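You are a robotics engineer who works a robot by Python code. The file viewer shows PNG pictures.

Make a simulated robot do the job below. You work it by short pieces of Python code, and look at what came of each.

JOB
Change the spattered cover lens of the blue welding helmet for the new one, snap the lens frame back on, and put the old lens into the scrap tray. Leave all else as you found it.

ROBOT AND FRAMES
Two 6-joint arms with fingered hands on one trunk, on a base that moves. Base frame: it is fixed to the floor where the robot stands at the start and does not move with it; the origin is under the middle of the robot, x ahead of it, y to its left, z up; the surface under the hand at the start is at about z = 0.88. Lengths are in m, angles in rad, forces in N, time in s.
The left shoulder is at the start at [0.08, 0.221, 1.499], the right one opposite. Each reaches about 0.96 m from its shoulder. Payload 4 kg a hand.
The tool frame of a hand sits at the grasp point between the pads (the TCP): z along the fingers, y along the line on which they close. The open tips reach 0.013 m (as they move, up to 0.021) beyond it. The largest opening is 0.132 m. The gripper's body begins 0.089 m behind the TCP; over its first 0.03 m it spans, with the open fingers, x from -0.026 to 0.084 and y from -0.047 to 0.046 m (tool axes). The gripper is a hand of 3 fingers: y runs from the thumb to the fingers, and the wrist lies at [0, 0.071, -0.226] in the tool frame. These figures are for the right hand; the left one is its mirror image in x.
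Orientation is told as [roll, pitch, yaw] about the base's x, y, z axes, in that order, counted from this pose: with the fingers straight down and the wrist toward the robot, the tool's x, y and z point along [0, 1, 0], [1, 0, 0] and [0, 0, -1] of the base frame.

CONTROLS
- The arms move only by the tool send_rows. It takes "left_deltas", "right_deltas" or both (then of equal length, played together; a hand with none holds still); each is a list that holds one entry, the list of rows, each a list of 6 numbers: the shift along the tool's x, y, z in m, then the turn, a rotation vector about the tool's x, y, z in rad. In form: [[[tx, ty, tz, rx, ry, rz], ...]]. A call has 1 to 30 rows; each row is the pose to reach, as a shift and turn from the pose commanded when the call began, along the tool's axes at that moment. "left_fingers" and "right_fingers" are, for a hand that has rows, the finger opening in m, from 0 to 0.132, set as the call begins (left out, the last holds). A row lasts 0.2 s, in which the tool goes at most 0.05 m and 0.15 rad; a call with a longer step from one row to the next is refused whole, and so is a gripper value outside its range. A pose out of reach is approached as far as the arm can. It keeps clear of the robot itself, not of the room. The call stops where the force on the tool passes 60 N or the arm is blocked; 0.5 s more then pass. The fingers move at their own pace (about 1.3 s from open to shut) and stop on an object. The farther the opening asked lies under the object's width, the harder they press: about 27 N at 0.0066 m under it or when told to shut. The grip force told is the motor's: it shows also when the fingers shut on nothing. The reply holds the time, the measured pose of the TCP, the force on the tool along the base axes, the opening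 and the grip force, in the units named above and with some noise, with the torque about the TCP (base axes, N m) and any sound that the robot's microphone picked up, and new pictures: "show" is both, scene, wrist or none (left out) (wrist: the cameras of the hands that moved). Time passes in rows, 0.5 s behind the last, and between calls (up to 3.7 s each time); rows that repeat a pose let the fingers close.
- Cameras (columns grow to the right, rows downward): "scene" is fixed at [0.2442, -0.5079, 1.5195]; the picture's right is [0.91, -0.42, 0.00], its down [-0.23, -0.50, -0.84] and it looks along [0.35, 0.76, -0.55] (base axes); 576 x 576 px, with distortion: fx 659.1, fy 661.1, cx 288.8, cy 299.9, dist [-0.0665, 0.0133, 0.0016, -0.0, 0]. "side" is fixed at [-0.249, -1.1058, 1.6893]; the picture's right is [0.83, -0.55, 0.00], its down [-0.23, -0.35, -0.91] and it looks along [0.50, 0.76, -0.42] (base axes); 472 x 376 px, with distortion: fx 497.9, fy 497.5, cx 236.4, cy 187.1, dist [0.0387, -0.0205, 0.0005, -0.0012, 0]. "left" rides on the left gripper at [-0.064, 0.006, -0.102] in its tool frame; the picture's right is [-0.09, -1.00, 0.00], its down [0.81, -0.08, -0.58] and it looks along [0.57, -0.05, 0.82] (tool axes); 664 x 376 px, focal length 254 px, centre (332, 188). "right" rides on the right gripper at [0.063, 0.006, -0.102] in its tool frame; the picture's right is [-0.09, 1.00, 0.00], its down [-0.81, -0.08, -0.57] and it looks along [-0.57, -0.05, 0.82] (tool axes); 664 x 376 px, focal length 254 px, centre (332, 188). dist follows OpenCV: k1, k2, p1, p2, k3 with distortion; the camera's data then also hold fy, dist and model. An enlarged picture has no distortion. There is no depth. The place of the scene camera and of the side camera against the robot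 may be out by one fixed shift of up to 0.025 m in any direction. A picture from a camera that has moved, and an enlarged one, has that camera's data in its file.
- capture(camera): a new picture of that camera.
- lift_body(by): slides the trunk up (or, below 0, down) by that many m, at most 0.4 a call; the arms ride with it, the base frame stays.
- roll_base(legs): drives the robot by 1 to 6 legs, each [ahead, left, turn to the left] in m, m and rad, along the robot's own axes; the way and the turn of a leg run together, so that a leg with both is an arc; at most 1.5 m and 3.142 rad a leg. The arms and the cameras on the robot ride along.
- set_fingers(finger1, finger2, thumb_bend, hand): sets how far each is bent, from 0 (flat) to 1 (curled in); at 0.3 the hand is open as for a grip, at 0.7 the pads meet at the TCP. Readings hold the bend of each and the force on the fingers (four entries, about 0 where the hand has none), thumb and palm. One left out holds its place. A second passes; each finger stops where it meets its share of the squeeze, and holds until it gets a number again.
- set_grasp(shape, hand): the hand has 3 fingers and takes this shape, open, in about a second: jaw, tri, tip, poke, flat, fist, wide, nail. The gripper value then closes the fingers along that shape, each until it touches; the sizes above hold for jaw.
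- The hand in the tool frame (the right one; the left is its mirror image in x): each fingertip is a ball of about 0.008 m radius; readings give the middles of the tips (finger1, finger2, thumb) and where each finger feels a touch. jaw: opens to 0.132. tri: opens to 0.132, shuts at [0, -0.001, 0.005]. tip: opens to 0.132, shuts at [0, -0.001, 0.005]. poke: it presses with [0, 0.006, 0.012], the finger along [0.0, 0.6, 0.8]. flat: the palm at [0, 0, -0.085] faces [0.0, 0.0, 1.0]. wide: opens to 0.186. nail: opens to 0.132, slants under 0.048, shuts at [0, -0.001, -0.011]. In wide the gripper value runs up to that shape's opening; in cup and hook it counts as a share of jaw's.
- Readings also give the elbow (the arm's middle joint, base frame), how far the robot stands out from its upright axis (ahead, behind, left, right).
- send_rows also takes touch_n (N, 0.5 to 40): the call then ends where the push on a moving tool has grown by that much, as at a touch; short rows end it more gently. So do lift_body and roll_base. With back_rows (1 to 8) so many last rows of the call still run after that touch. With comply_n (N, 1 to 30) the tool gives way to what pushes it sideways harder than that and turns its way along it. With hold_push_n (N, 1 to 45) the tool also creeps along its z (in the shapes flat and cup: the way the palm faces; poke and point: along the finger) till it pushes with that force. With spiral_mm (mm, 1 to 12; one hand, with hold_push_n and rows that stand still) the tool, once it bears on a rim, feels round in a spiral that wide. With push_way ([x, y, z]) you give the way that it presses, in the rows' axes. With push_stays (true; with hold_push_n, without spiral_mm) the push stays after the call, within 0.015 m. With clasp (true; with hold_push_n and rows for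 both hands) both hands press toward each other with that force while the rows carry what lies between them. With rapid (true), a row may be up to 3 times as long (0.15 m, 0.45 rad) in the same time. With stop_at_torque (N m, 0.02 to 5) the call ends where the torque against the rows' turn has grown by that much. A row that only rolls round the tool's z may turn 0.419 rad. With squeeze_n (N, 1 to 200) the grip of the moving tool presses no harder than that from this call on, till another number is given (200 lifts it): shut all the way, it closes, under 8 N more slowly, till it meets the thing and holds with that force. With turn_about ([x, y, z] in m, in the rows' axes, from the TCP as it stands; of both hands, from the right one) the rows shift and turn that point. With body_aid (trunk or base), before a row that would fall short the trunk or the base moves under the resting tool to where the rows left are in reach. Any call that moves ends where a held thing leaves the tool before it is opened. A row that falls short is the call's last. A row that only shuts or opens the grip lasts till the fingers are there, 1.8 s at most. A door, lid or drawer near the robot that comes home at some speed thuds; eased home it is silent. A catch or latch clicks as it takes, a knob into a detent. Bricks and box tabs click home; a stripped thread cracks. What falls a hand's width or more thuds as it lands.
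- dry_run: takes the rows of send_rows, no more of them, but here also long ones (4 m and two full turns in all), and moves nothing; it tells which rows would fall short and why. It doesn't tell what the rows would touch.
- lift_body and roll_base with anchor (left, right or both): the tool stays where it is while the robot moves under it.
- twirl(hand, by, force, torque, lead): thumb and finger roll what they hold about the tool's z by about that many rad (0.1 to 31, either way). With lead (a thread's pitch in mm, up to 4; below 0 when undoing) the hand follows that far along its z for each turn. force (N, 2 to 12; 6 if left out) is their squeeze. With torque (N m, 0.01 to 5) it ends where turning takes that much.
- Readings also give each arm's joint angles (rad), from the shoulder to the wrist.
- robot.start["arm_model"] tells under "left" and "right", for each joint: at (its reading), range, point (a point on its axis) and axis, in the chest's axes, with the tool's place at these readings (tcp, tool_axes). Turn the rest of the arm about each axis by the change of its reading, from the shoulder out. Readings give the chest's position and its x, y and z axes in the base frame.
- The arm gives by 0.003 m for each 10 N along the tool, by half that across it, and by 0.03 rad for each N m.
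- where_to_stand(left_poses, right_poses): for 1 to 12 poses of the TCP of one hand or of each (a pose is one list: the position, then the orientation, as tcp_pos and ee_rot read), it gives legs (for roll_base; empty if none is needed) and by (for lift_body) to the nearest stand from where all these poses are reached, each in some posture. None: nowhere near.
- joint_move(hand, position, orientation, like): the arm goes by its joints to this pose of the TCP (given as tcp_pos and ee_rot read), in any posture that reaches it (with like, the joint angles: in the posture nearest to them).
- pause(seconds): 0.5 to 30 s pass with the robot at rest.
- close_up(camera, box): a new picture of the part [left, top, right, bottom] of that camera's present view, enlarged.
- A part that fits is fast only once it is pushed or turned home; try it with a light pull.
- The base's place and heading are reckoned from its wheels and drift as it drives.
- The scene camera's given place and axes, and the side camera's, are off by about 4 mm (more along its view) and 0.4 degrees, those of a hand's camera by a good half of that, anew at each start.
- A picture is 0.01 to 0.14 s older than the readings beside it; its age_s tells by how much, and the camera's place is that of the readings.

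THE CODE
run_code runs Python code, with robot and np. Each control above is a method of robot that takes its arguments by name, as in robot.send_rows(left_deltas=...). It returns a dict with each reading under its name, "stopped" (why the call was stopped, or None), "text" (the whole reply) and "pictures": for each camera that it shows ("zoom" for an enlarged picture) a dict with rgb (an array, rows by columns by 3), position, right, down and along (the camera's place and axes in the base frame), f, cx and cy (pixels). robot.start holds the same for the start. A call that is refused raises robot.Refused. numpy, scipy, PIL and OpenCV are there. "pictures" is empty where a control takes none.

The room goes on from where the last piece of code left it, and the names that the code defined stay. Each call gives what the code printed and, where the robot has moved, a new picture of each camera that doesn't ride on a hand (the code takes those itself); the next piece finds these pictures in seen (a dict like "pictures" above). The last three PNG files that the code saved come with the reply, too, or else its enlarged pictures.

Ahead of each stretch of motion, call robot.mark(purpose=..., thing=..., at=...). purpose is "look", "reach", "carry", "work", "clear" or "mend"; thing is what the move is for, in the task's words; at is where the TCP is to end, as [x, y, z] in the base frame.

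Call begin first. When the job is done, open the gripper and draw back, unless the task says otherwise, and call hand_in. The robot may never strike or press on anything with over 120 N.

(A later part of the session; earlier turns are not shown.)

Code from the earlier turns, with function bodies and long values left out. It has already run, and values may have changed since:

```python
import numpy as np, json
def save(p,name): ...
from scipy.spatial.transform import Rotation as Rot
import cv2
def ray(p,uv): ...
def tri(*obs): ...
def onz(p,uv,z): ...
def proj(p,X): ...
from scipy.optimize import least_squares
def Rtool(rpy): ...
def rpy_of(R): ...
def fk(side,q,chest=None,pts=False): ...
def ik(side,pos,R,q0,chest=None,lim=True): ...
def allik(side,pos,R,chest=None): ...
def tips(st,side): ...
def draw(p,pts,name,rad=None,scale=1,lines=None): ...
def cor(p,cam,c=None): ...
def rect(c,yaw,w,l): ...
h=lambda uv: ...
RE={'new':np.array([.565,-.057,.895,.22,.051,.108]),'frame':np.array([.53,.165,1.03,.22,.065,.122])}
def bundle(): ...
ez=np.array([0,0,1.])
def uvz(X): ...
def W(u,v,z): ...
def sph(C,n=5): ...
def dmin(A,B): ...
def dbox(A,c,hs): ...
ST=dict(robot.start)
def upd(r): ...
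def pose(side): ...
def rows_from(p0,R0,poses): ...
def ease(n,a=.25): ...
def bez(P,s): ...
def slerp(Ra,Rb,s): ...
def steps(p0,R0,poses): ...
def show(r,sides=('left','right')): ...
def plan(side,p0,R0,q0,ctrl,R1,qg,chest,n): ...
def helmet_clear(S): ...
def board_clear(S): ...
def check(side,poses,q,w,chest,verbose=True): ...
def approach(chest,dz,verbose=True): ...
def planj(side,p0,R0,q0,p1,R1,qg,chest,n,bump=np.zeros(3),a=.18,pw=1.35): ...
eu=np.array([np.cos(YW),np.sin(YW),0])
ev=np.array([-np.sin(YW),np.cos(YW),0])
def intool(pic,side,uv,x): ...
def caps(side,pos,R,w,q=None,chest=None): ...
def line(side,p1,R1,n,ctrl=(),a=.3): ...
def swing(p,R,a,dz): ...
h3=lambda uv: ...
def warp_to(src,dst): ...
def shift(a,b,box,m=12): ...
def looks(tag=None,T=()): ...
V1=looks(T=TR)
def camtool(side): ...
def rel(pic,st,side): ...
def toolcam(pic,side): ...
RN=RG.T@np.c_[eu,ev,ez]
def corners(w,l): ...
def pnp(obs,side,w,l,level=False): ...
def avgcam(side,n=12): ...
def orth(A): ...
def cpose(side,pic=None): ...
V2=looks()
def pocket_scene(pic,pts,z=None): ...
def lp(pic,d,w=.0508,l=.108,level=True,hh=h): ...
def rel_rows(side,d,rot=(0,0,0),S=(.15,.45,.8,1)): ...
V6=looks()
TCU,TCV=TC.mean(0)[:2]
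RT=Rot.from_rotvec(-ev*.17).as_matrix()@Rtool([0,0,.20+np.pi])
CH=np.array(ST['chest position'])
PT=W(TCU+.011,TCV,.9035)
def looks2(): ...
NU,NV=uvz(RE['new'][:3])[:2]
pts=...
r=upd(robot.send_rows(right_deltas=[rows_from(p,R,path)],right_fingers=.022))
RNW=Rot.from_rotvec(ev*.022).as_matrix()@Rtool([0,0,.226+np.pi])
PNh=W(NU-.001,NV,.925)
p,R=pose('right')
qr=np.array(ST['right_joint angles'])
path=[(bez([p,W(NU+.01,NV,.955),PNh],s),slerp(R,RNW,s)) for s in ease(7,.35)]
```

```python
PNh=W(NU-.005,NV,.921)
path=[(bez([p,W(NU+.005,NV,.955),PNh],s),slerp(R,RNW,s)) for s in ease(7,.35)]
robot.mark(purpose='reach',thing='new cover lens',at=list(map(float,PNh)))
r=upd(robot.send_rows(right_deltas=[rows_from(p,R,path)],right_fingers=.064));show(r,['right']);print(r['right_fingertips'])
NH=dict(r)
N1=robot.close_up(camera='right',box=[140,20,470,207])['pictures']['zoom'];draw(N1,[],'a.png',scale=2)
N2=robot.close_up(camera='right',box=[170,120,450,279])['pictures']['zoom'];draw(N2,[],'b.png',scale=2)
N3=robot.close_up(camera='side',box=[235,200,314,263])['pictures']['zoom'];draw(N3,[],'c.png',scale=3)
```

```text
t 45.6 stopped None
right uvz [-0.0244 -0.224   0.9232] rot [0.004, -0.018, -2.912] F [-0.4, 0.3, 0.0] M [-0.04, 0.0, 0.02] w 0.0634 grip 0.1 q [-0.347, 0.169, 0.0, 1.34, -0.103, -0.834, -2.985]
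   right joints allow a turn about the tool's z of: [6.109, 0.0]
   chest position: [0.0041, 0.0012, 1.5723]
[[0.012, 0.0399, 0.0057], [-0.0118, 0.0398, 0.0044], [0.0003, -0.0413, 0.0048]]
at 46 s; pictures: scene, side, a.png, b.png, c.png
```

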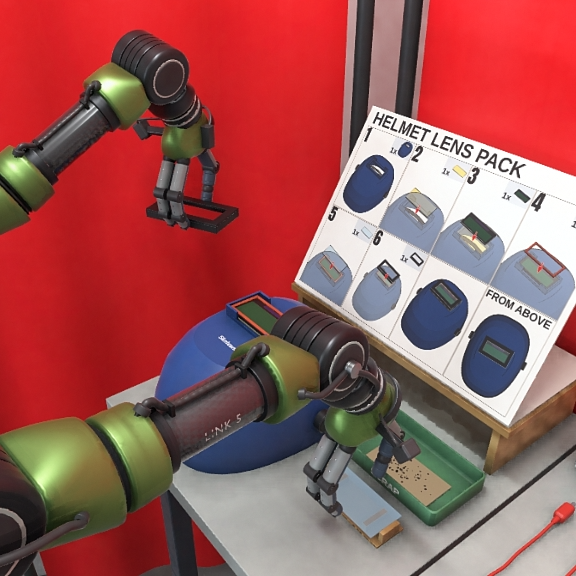

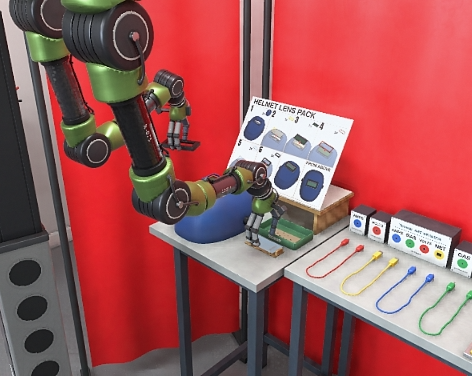

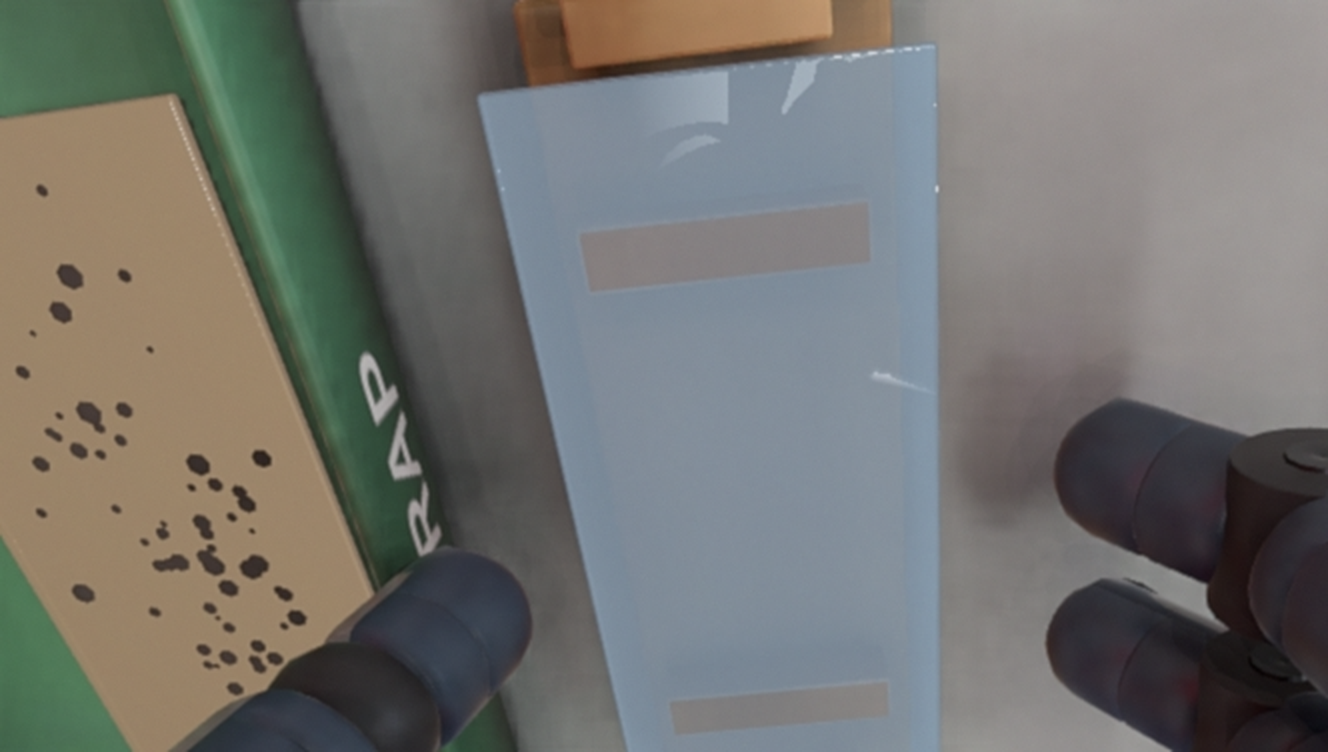

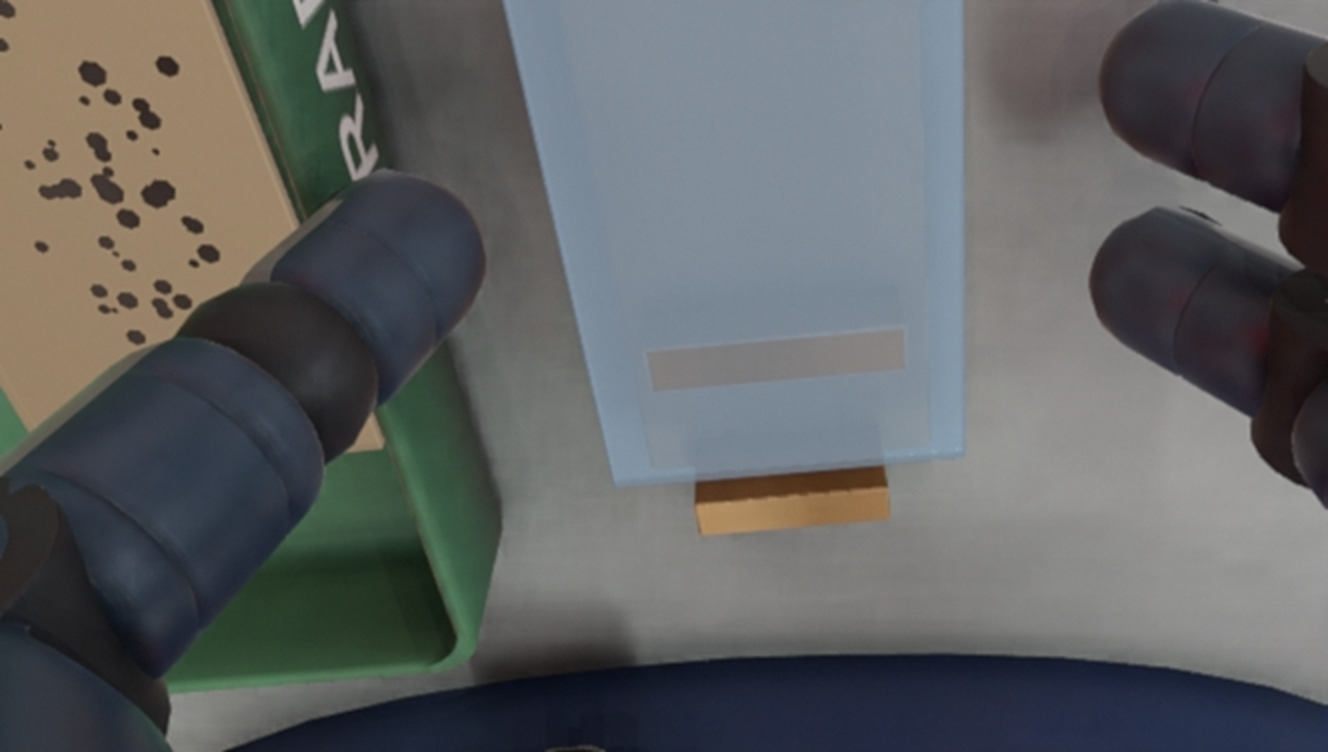

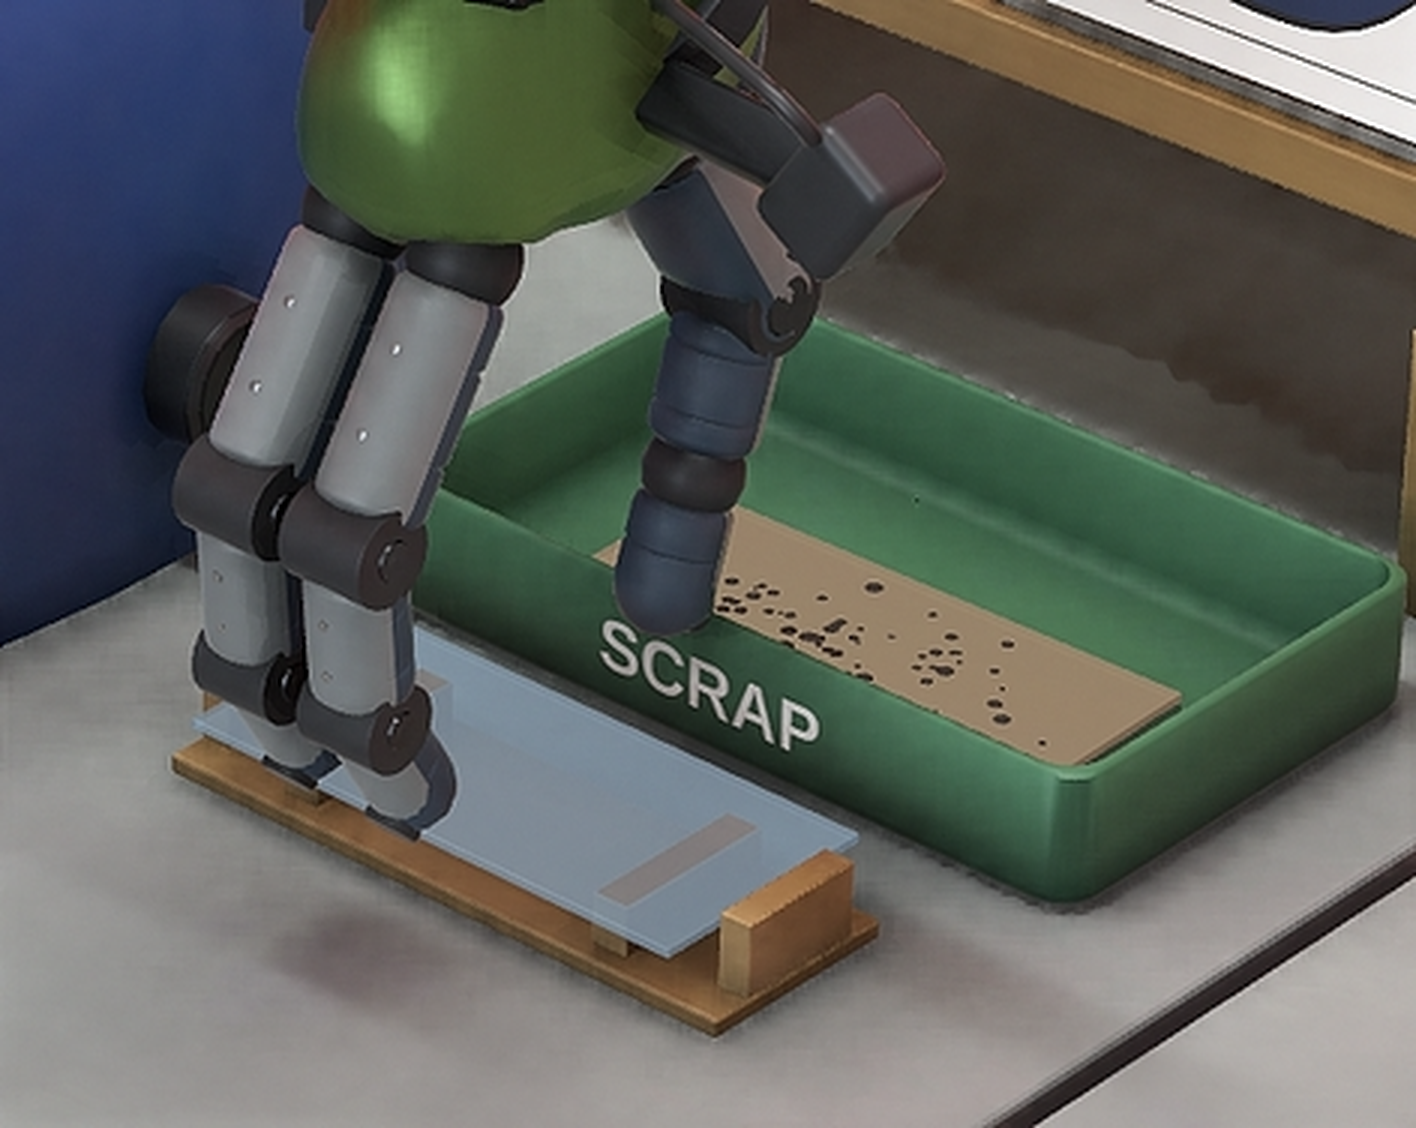

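```python
print('V6',lp(V6[2],dict(D=(485,120),C=(814,87),A=(593,591),B=(794,581)),level=False))
print('V2',lp(V2[2],dict(D=(487,124),C=(802,91),A=(592,580),B=(787,567)),level=False))
ob=[(N1,'D',h((478,94))),(N1,'C',h((937,44))),(N2,'A',h((615,488))),(N2,'B',h((967,456)))]
x,e=pnp(ob,'right',.0508,.108);print('new',x,e)
def pnp_tilt(obs,side,w,l,tilt):
    K=corners(w,l)
    def f(x):
        R=RN@Rot.from_rotvec([tilt[0],tilt[1],x[3]]).as_matrix()
        return np.concatenate([proj(toolcam(p,side),RN@x[:3]+R@K[k])-uv for p,k,uv in obs])
    s=least_squares(f,np.zeros(4),x_scale=1e-3);return s.x,np.abs(s.fun).max()
_,R=pose('right');t=Rot.from_matrix((R@RN).T@np.c_[eu,ev,ez]).as_rotvec();print('world in hand',t)
print(pnp_tilt(ob,'right',.0508,.108,t))
n1,n2=cor(N1,'right'),cor(N2,'right')
zl=np.mean([uvz(onz(pp,h(uv),.895))[2] for pp,uv in [(n1,(478,94))]])
print('lens',[uvz(onz(pp,h(uv),.8955)) for pp,uv in [(n1,(478,94)),(n1,(937,44)),(n2,(615,488)),(n2,(967,456))]])
print('rim',[uvz(onz(pp,h(uv),.9075)) for pp,uv in [(n1,(183,0)),(n1,(388,578)),(n2,(398,405)),(n2,(474,625))]])
print('foot',[uvz(onz(pp,h(uv),.8805)) for pp,uv in [(n1,(296,0)),(n1,(440,480)),(n2,(500,510))]])
print(uvz(cpose('right',N1)[0]))
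```

```text
V6 (array([-0.0013,  0.0003, -0.001 ,  0.0121,  0.0163, -0.0024]), np.float64(0.6498853570296887))
V2 (array([-0.0005,  0.0012, -0.0057,  0.0045, -0.0043, -0.0018]), np.float64(0.6235173992490672))
new [ 0.003  -0.0003 -0.0266  0.0075 -0.0267  0.003 ] 0.738685039464201
world in hand [ 0.004  -0.018  -0.0006]
(array([ 0.003 , -0.0003, -0.0264,  0.0034]), np.float64(0.7055348630290155))
lens [array([ 0.0024, -0.2762,  0.8955]), array([-0.048 , -0.2761,  0.8955]), array([ 0.0023, -0.1683,  0.8955]), array([-0.0485, -0.1688,  0.8955])]
rim [array([ 0.0253, -0.2873,  0.9075]), array([ 0.0253, -0.2243,  0.9075]), array([ 0.0238, -0.1959,  0.9075]), array([ 0.0239, -0.1553,  0.9075])]
foot [array([ 0.0246, -0.2866,  0.8805]), array([ 0.0248, -0.2259,  0.8805]), array([ 0.0253, -0.1521,  0.8805])]
[-0.0254 -0.2217  0.9214]
at 46 s; pictures: none, as the robot has not moved
```

```python
robot.mark(purpose='reach',thing='new cover lens',at=list(map(float,W(NU-.011,NV,.8975))))
_,R=pose('right')
rows=[list(map(float,np.r_[R.T@(a*eu+b*ez),0,0,0])) for a,b in [(-.003,-.002),(-.0055,-.007),(-.0065,-.014),(-.0068,-.020),(-.0068,-.024)]]
r=upd(robot.send_rows(right_deltas=[rows],right_fingers=.070));show(r,['right']);print(r['right_fingertips'],r['right_finger forces'],r.get('right_touch'))
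def lookN():
    a=robot.close_up(camera='right',box=[170,20,470,190])['pictures']['zoom'];draw(a,[],'a.png',scale=2)
    b=robot.close_up(camera='right',box=[180,130,460,289])['pictures']['zoom'];draw(b,[],'b.png',scale=2)
    c=robot.close_up(camera='side',box=[225,205,304,268])['pictures']['zoom'];draw(c,[],'c.png',scale=3)
    return a,b,c
M1=lookN()
```

```text
t 47.5 stopped None
right uvz [-0.0323 -0.222   0.8983] rot [0.003, -0.019, -2.911] F [-1.3, -0.4, 1.8] M [0.01, -0.08, -0.01] w 0.0691 grip 0.0 q [-0.349, 0.164, 0.0, 1.274, -0.112, -0.763, -2.971]
   right joints allow a turn about the tool's z of: [2.443, 0.0]
   chest position: [0.0029, 0.0005, 1.574]
[[0.0125, 0.0423, 0.0061], [-0.0125, 0.0416, 0.0049], [-0.0001, -0.0442, 0.0037]] [0.0, 0.0, 0.0, 0.0, 1.7, 0.1] [None, None, [-0.0007, -0.0578, -0.0115]]
at 48 s; pictures: scene, side, a.png, b.png, c.png
```

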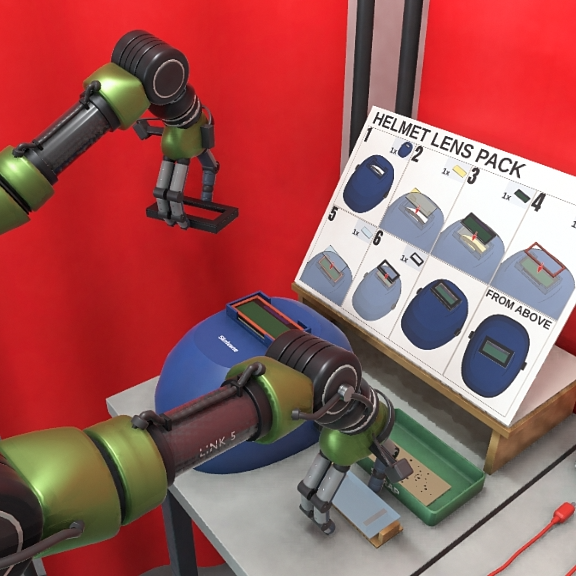

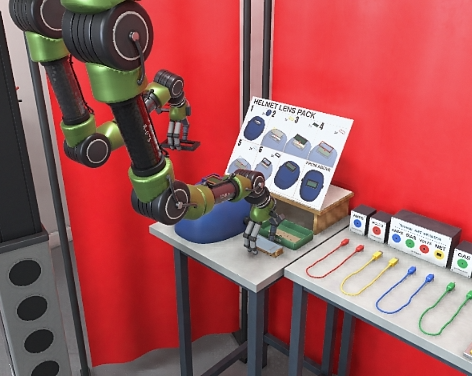

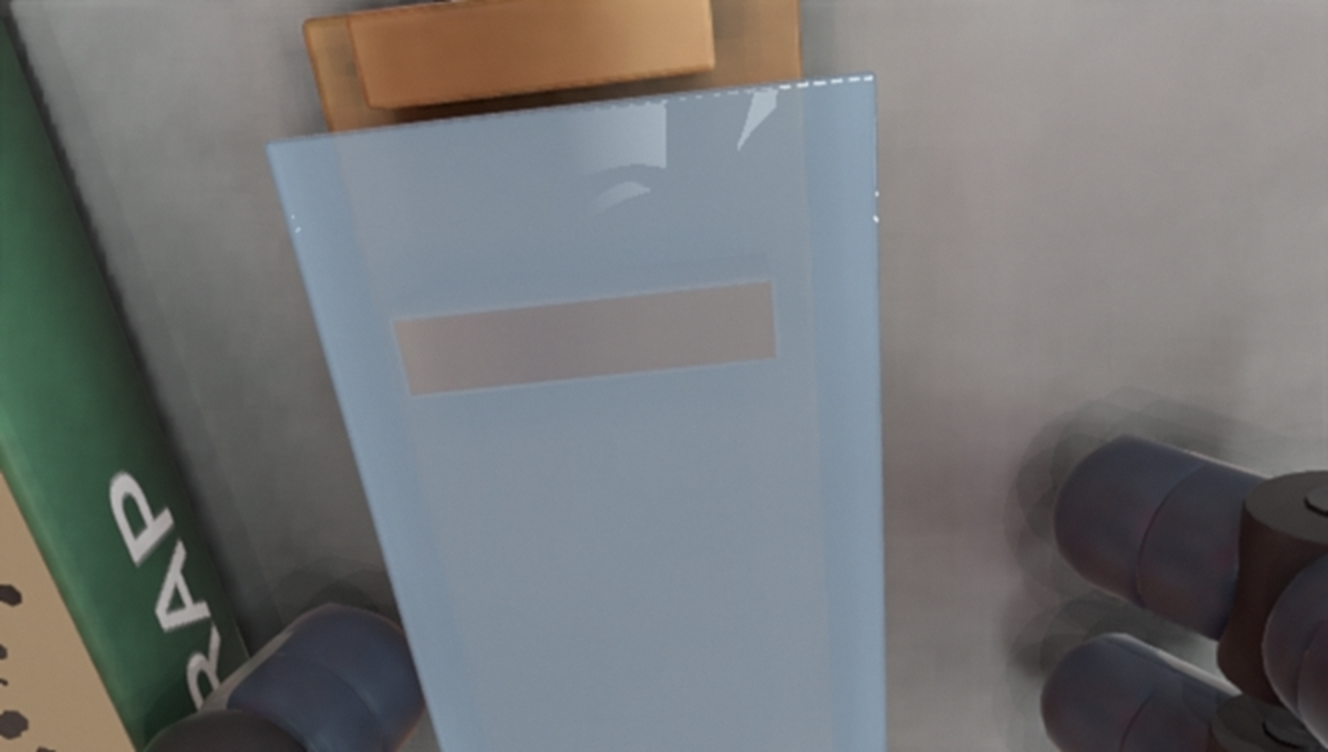

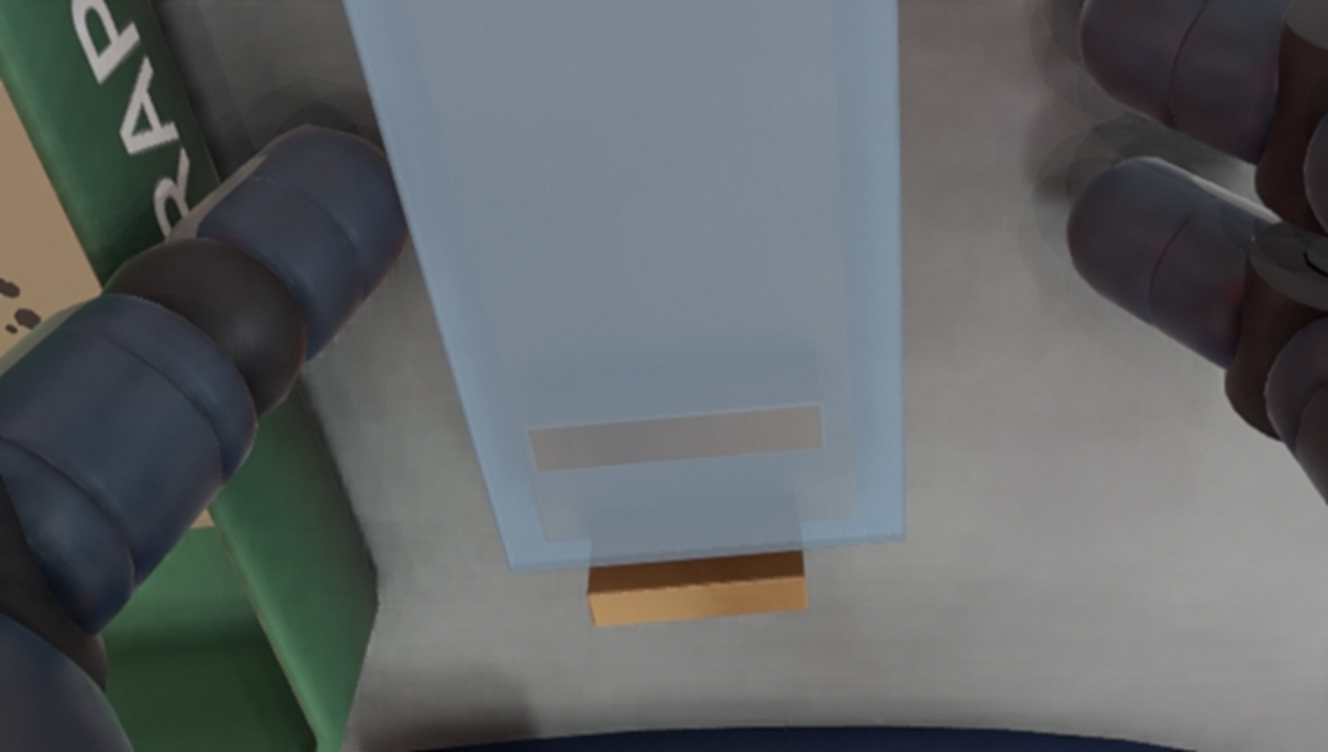

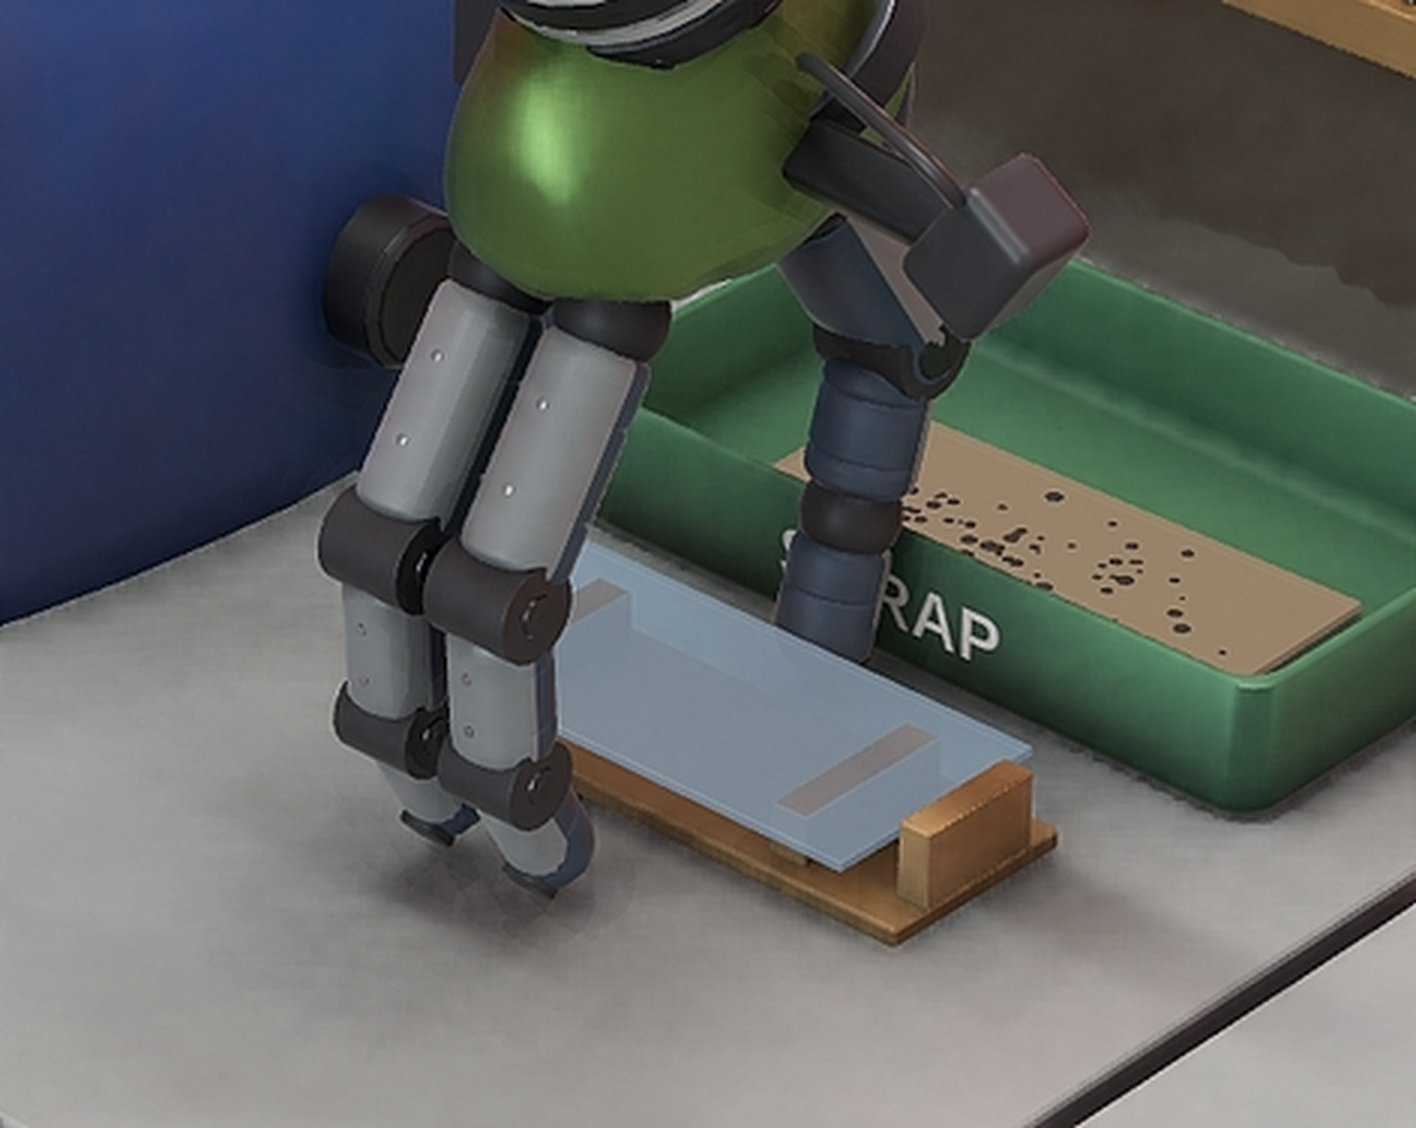

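```python
ob=[(M1[0],'D',h((265,143))),(M1[0],'C',h((875,71))),(M1[1],'A',h((509,573))),(M1[1],'B',h((906,540)))]
print(pnp(ob,'right',.0508,.108),pnp_tilt(ob,'right',.0508,.108,(.007,-.023)))
```

```text
(array([ 0.008 , -0.0004, -0.0022,  0.0094, -0.0223,  0.0043]), np.float64(0.6324032268985889)) (array([ 0.008 , -0.0004, -0.0021,  0.0041]), np.float64(0.6547491283341742))
at 48 s; pictures: none, as the robot has not moved
```

```python
robot.mark(purpose='work',thing='pinch the new cover lens by its edges',at=list(map(float,W(NU-.011,NV,.898))))
rows=[[0,0,-.0005,0,0,0]]*4
r=upd(robot.send_rows(right_deltas=[rows],right_fingers=.0488,squeeze_n=2.5));show(r,['right']);print(r['right_fingertips'],r['right_finger forces'],r.get('right_touch'))
M2=lookN()
```

```text
t 49.1 stopped None
right uvz [-0.032  -0.2227  0.8984] rot [0.002, -0.021, -2.91] F [-0.5, 0.5, -0.1] M [-0.02, -0.02, -0.01] w 0.0487 grip 1.4 q [-0.349, 0.166, 0.0, 1.271, -0.112, -0.763, -2.971]
   right joints allow a turn about the tool's z of: [2.443, 0.0]
   chest position: [0.0033, 0.0006, 1.5739]
[[0.0122, 0.032, 0.006], [-0.0119, 0.0337, 0.0051], [0.0001, -0.033, 0.0043]] [0.9, 0.3, 0.0, 0.1, 1.3, 0.1] [[0.011, 0.0255, 0.0038], [-0.0117, 0.0262, 0.0038], [0.0005, -0.0248, 0.0021]]
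at 49 s; pictures: scene, side, a.png, b.png, c.png
```

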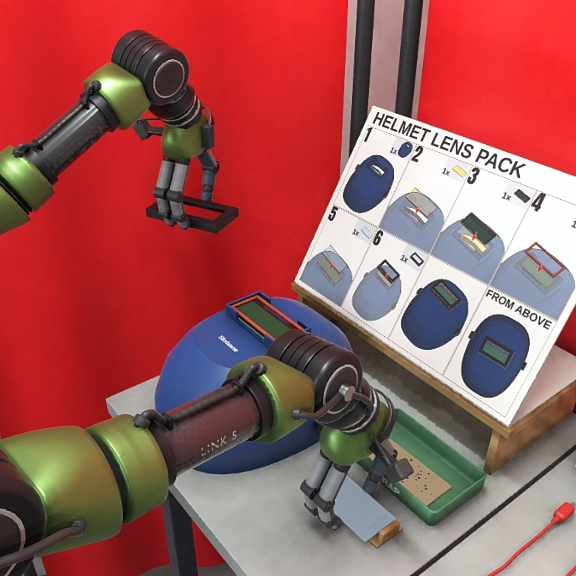

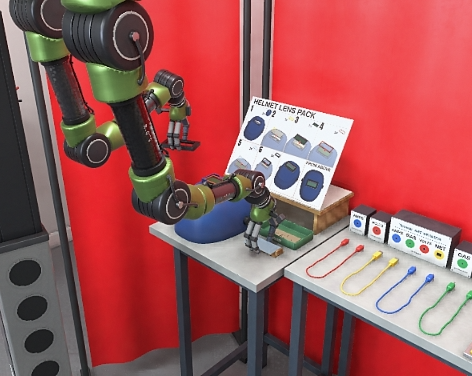

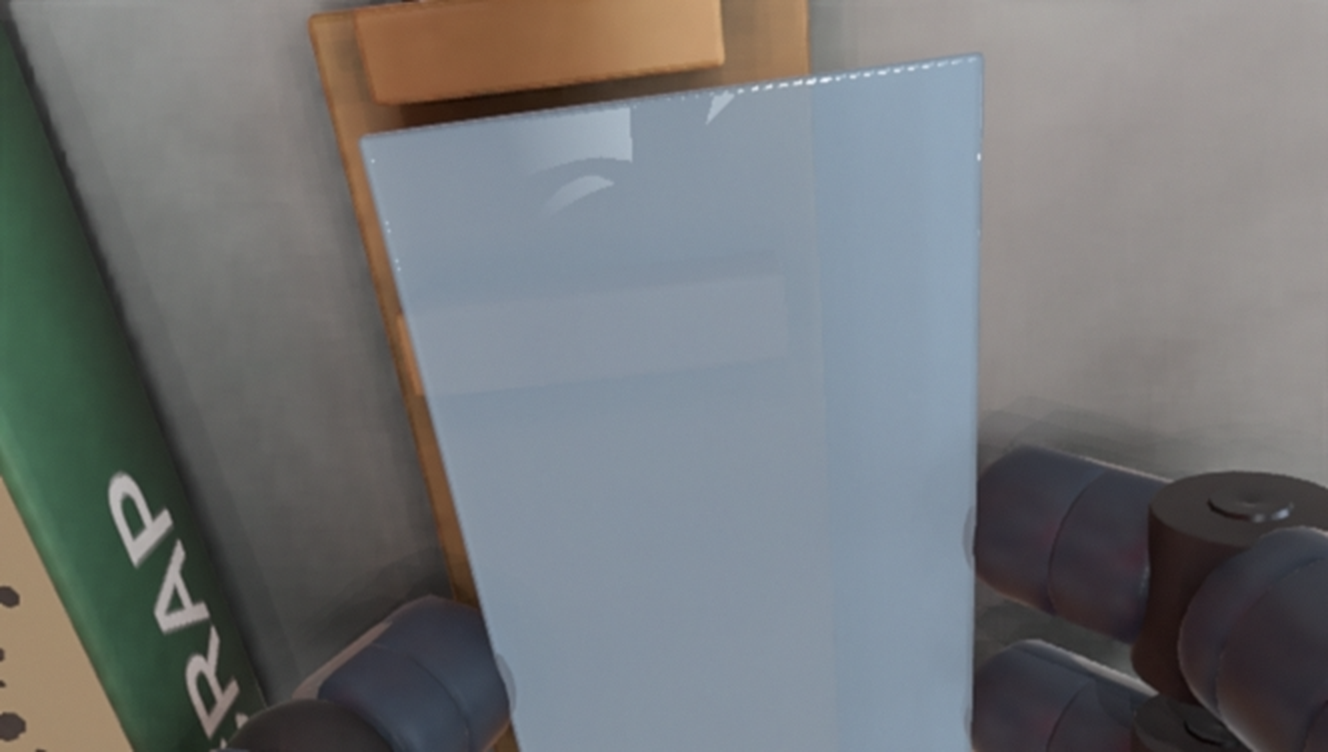

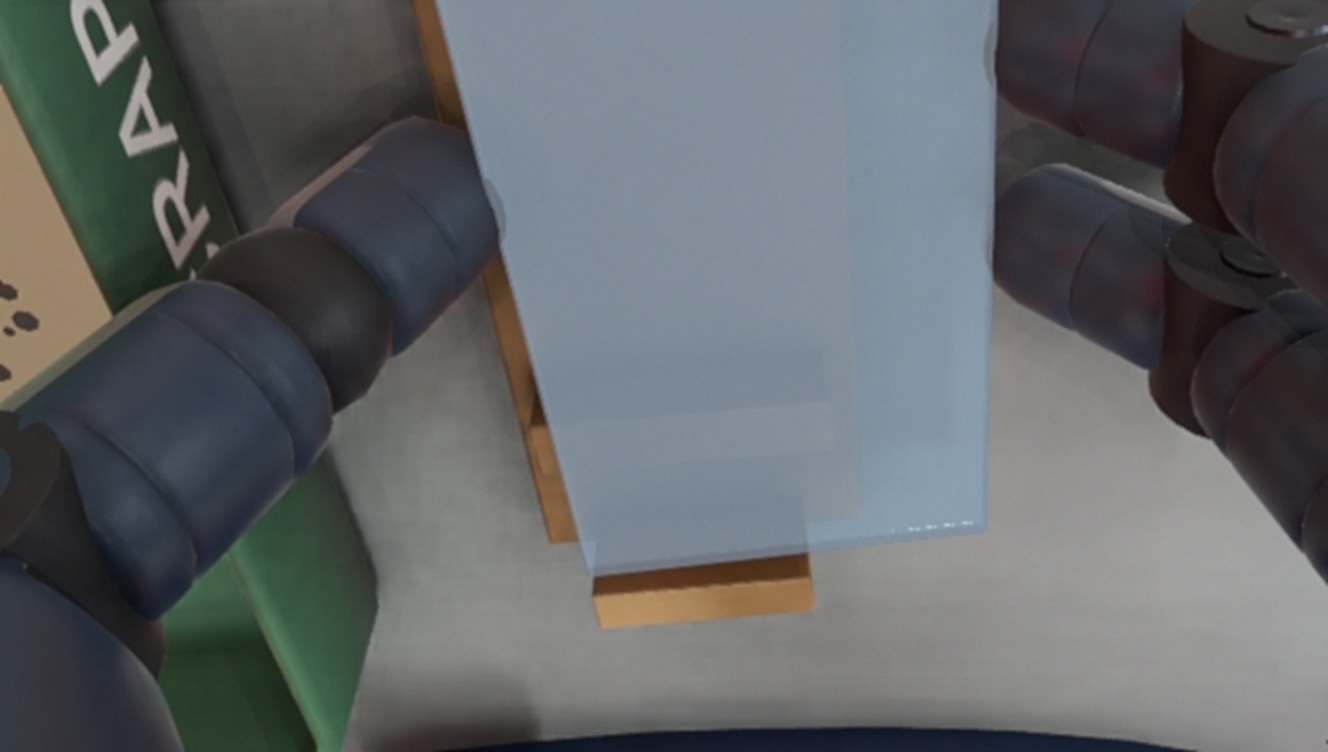

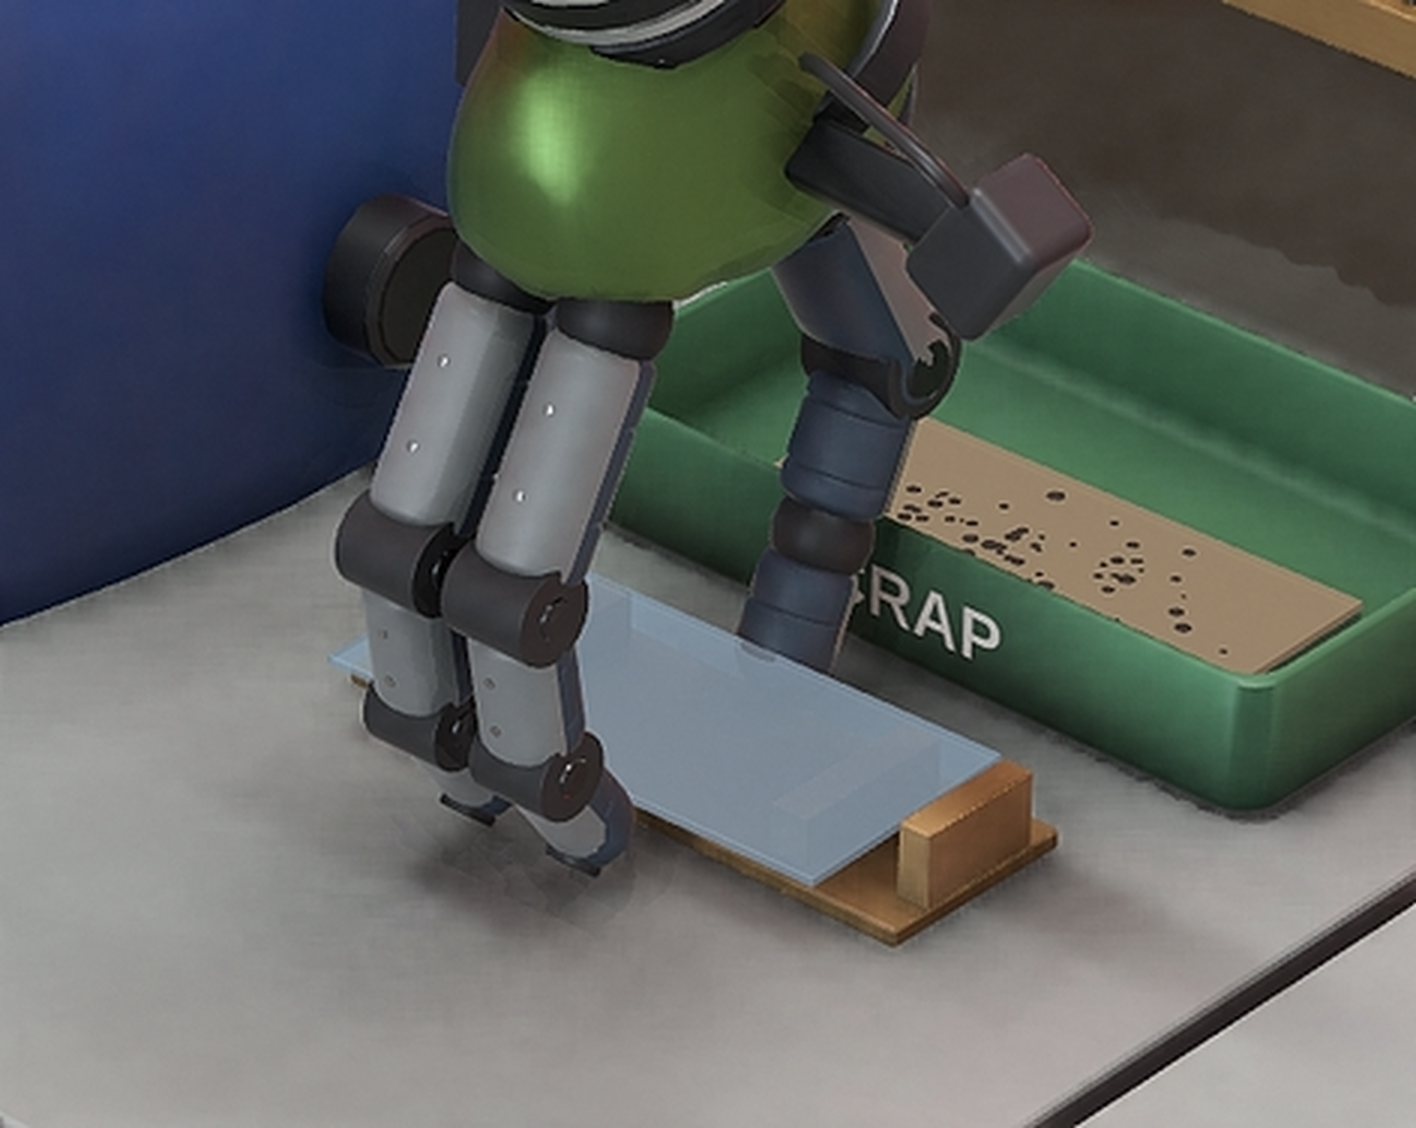

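```python
def edge_pts(pic,X0,X1,n=25,m=7,t0=.06,t1=.94):
    g=cv2.GaussianBlur(np.asarray(pic['rgb']).astype(np.float32),(0,0),.9);out=[]
    a,b=np.array(X0,float),np.array(X1,float);d=(b-a)/np.linalg.norm(b-a);nn=np.array([-d[1],d[0]])
    for t in np.linspace(t0,t1,n):
        c=a+(b-a)*t;s=np.arange(-m,m+.01,.25);P=c[None]+s[:,None]*nn[None]
        if P.min()<1 or P[:,0].max()>g.shape[1]-2 or P[:,1].max()>g.shape[0]-2: continue
        v=cv2.remap(g,P[:,0].astype(np.float32)[None],P[:,1].astype(np.float32)[None],cv2.INTER_CUBIC)[0]
        gr=np.linalg.norm(v[4:]-v[:-4],axis=1);i=gr.argmax();out.append(c+nn*s[i+2])
    return np.array(out)
ob=[(M2[0],'D',h((359,134))),(M2[0],'C',h((984,52))),(M2[1],'A',h((592,576))),(M2[1],'B',h((988,530)))]
print('pinched',pnp(ob,'right',.0508,.108))
robot.mark(purpose='carry',thing='new cover lens',at=list(map(float,W(NU-.011,NV,.922))))
_,R=pose('right')
rows=[list(map(float,np.r_[R.T@(z*ez),0,0,0])) for z in (.002,.006,.012,.019,.024)]
r=upd(robot.send_rows(right_deltas=[rows]));show(r,['right']);print(r['right_fingertips'],r['right_finger forces'],r.get('right_touch'))
M3=lookN()
```

```text
pinched (array([-0.0016, -0.0007, -0.0011, -0.0002, -0.0469,  0.0211]), np.float64(0.9997075087475196))
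t 50.6 stopped None
right uvz [-0.0314 -0.222   0.9217] rot [0.002, -0.02, -2.91] F [0.1, 0.4, -0.2] M [-0.03, 0.02, -0.02] w 0.0491 grip 0.7 q [-0.349, 0.15, 0.0, 1.361, -0.105, -0.838, -2.981]
   right joints allow a turn about the tool's z of: [6.109, 0.0]
   chest position: [0.0033, 0.0006, 1.5739]
[[0.0117, 0.0336, 0.0061], [-0.0121, 0.0342, 0.0049], [0.0001, -0.033, 0.0043]] [1.0, 0.1, 0.0, 0.1, 1.0, 0.0] [[0.011, 0.0264, 0.0039], None, [0.0002, -0.0253, 0.0017]]
at 51 s; pictures: scene, side, a.png, b.png, c.png
```

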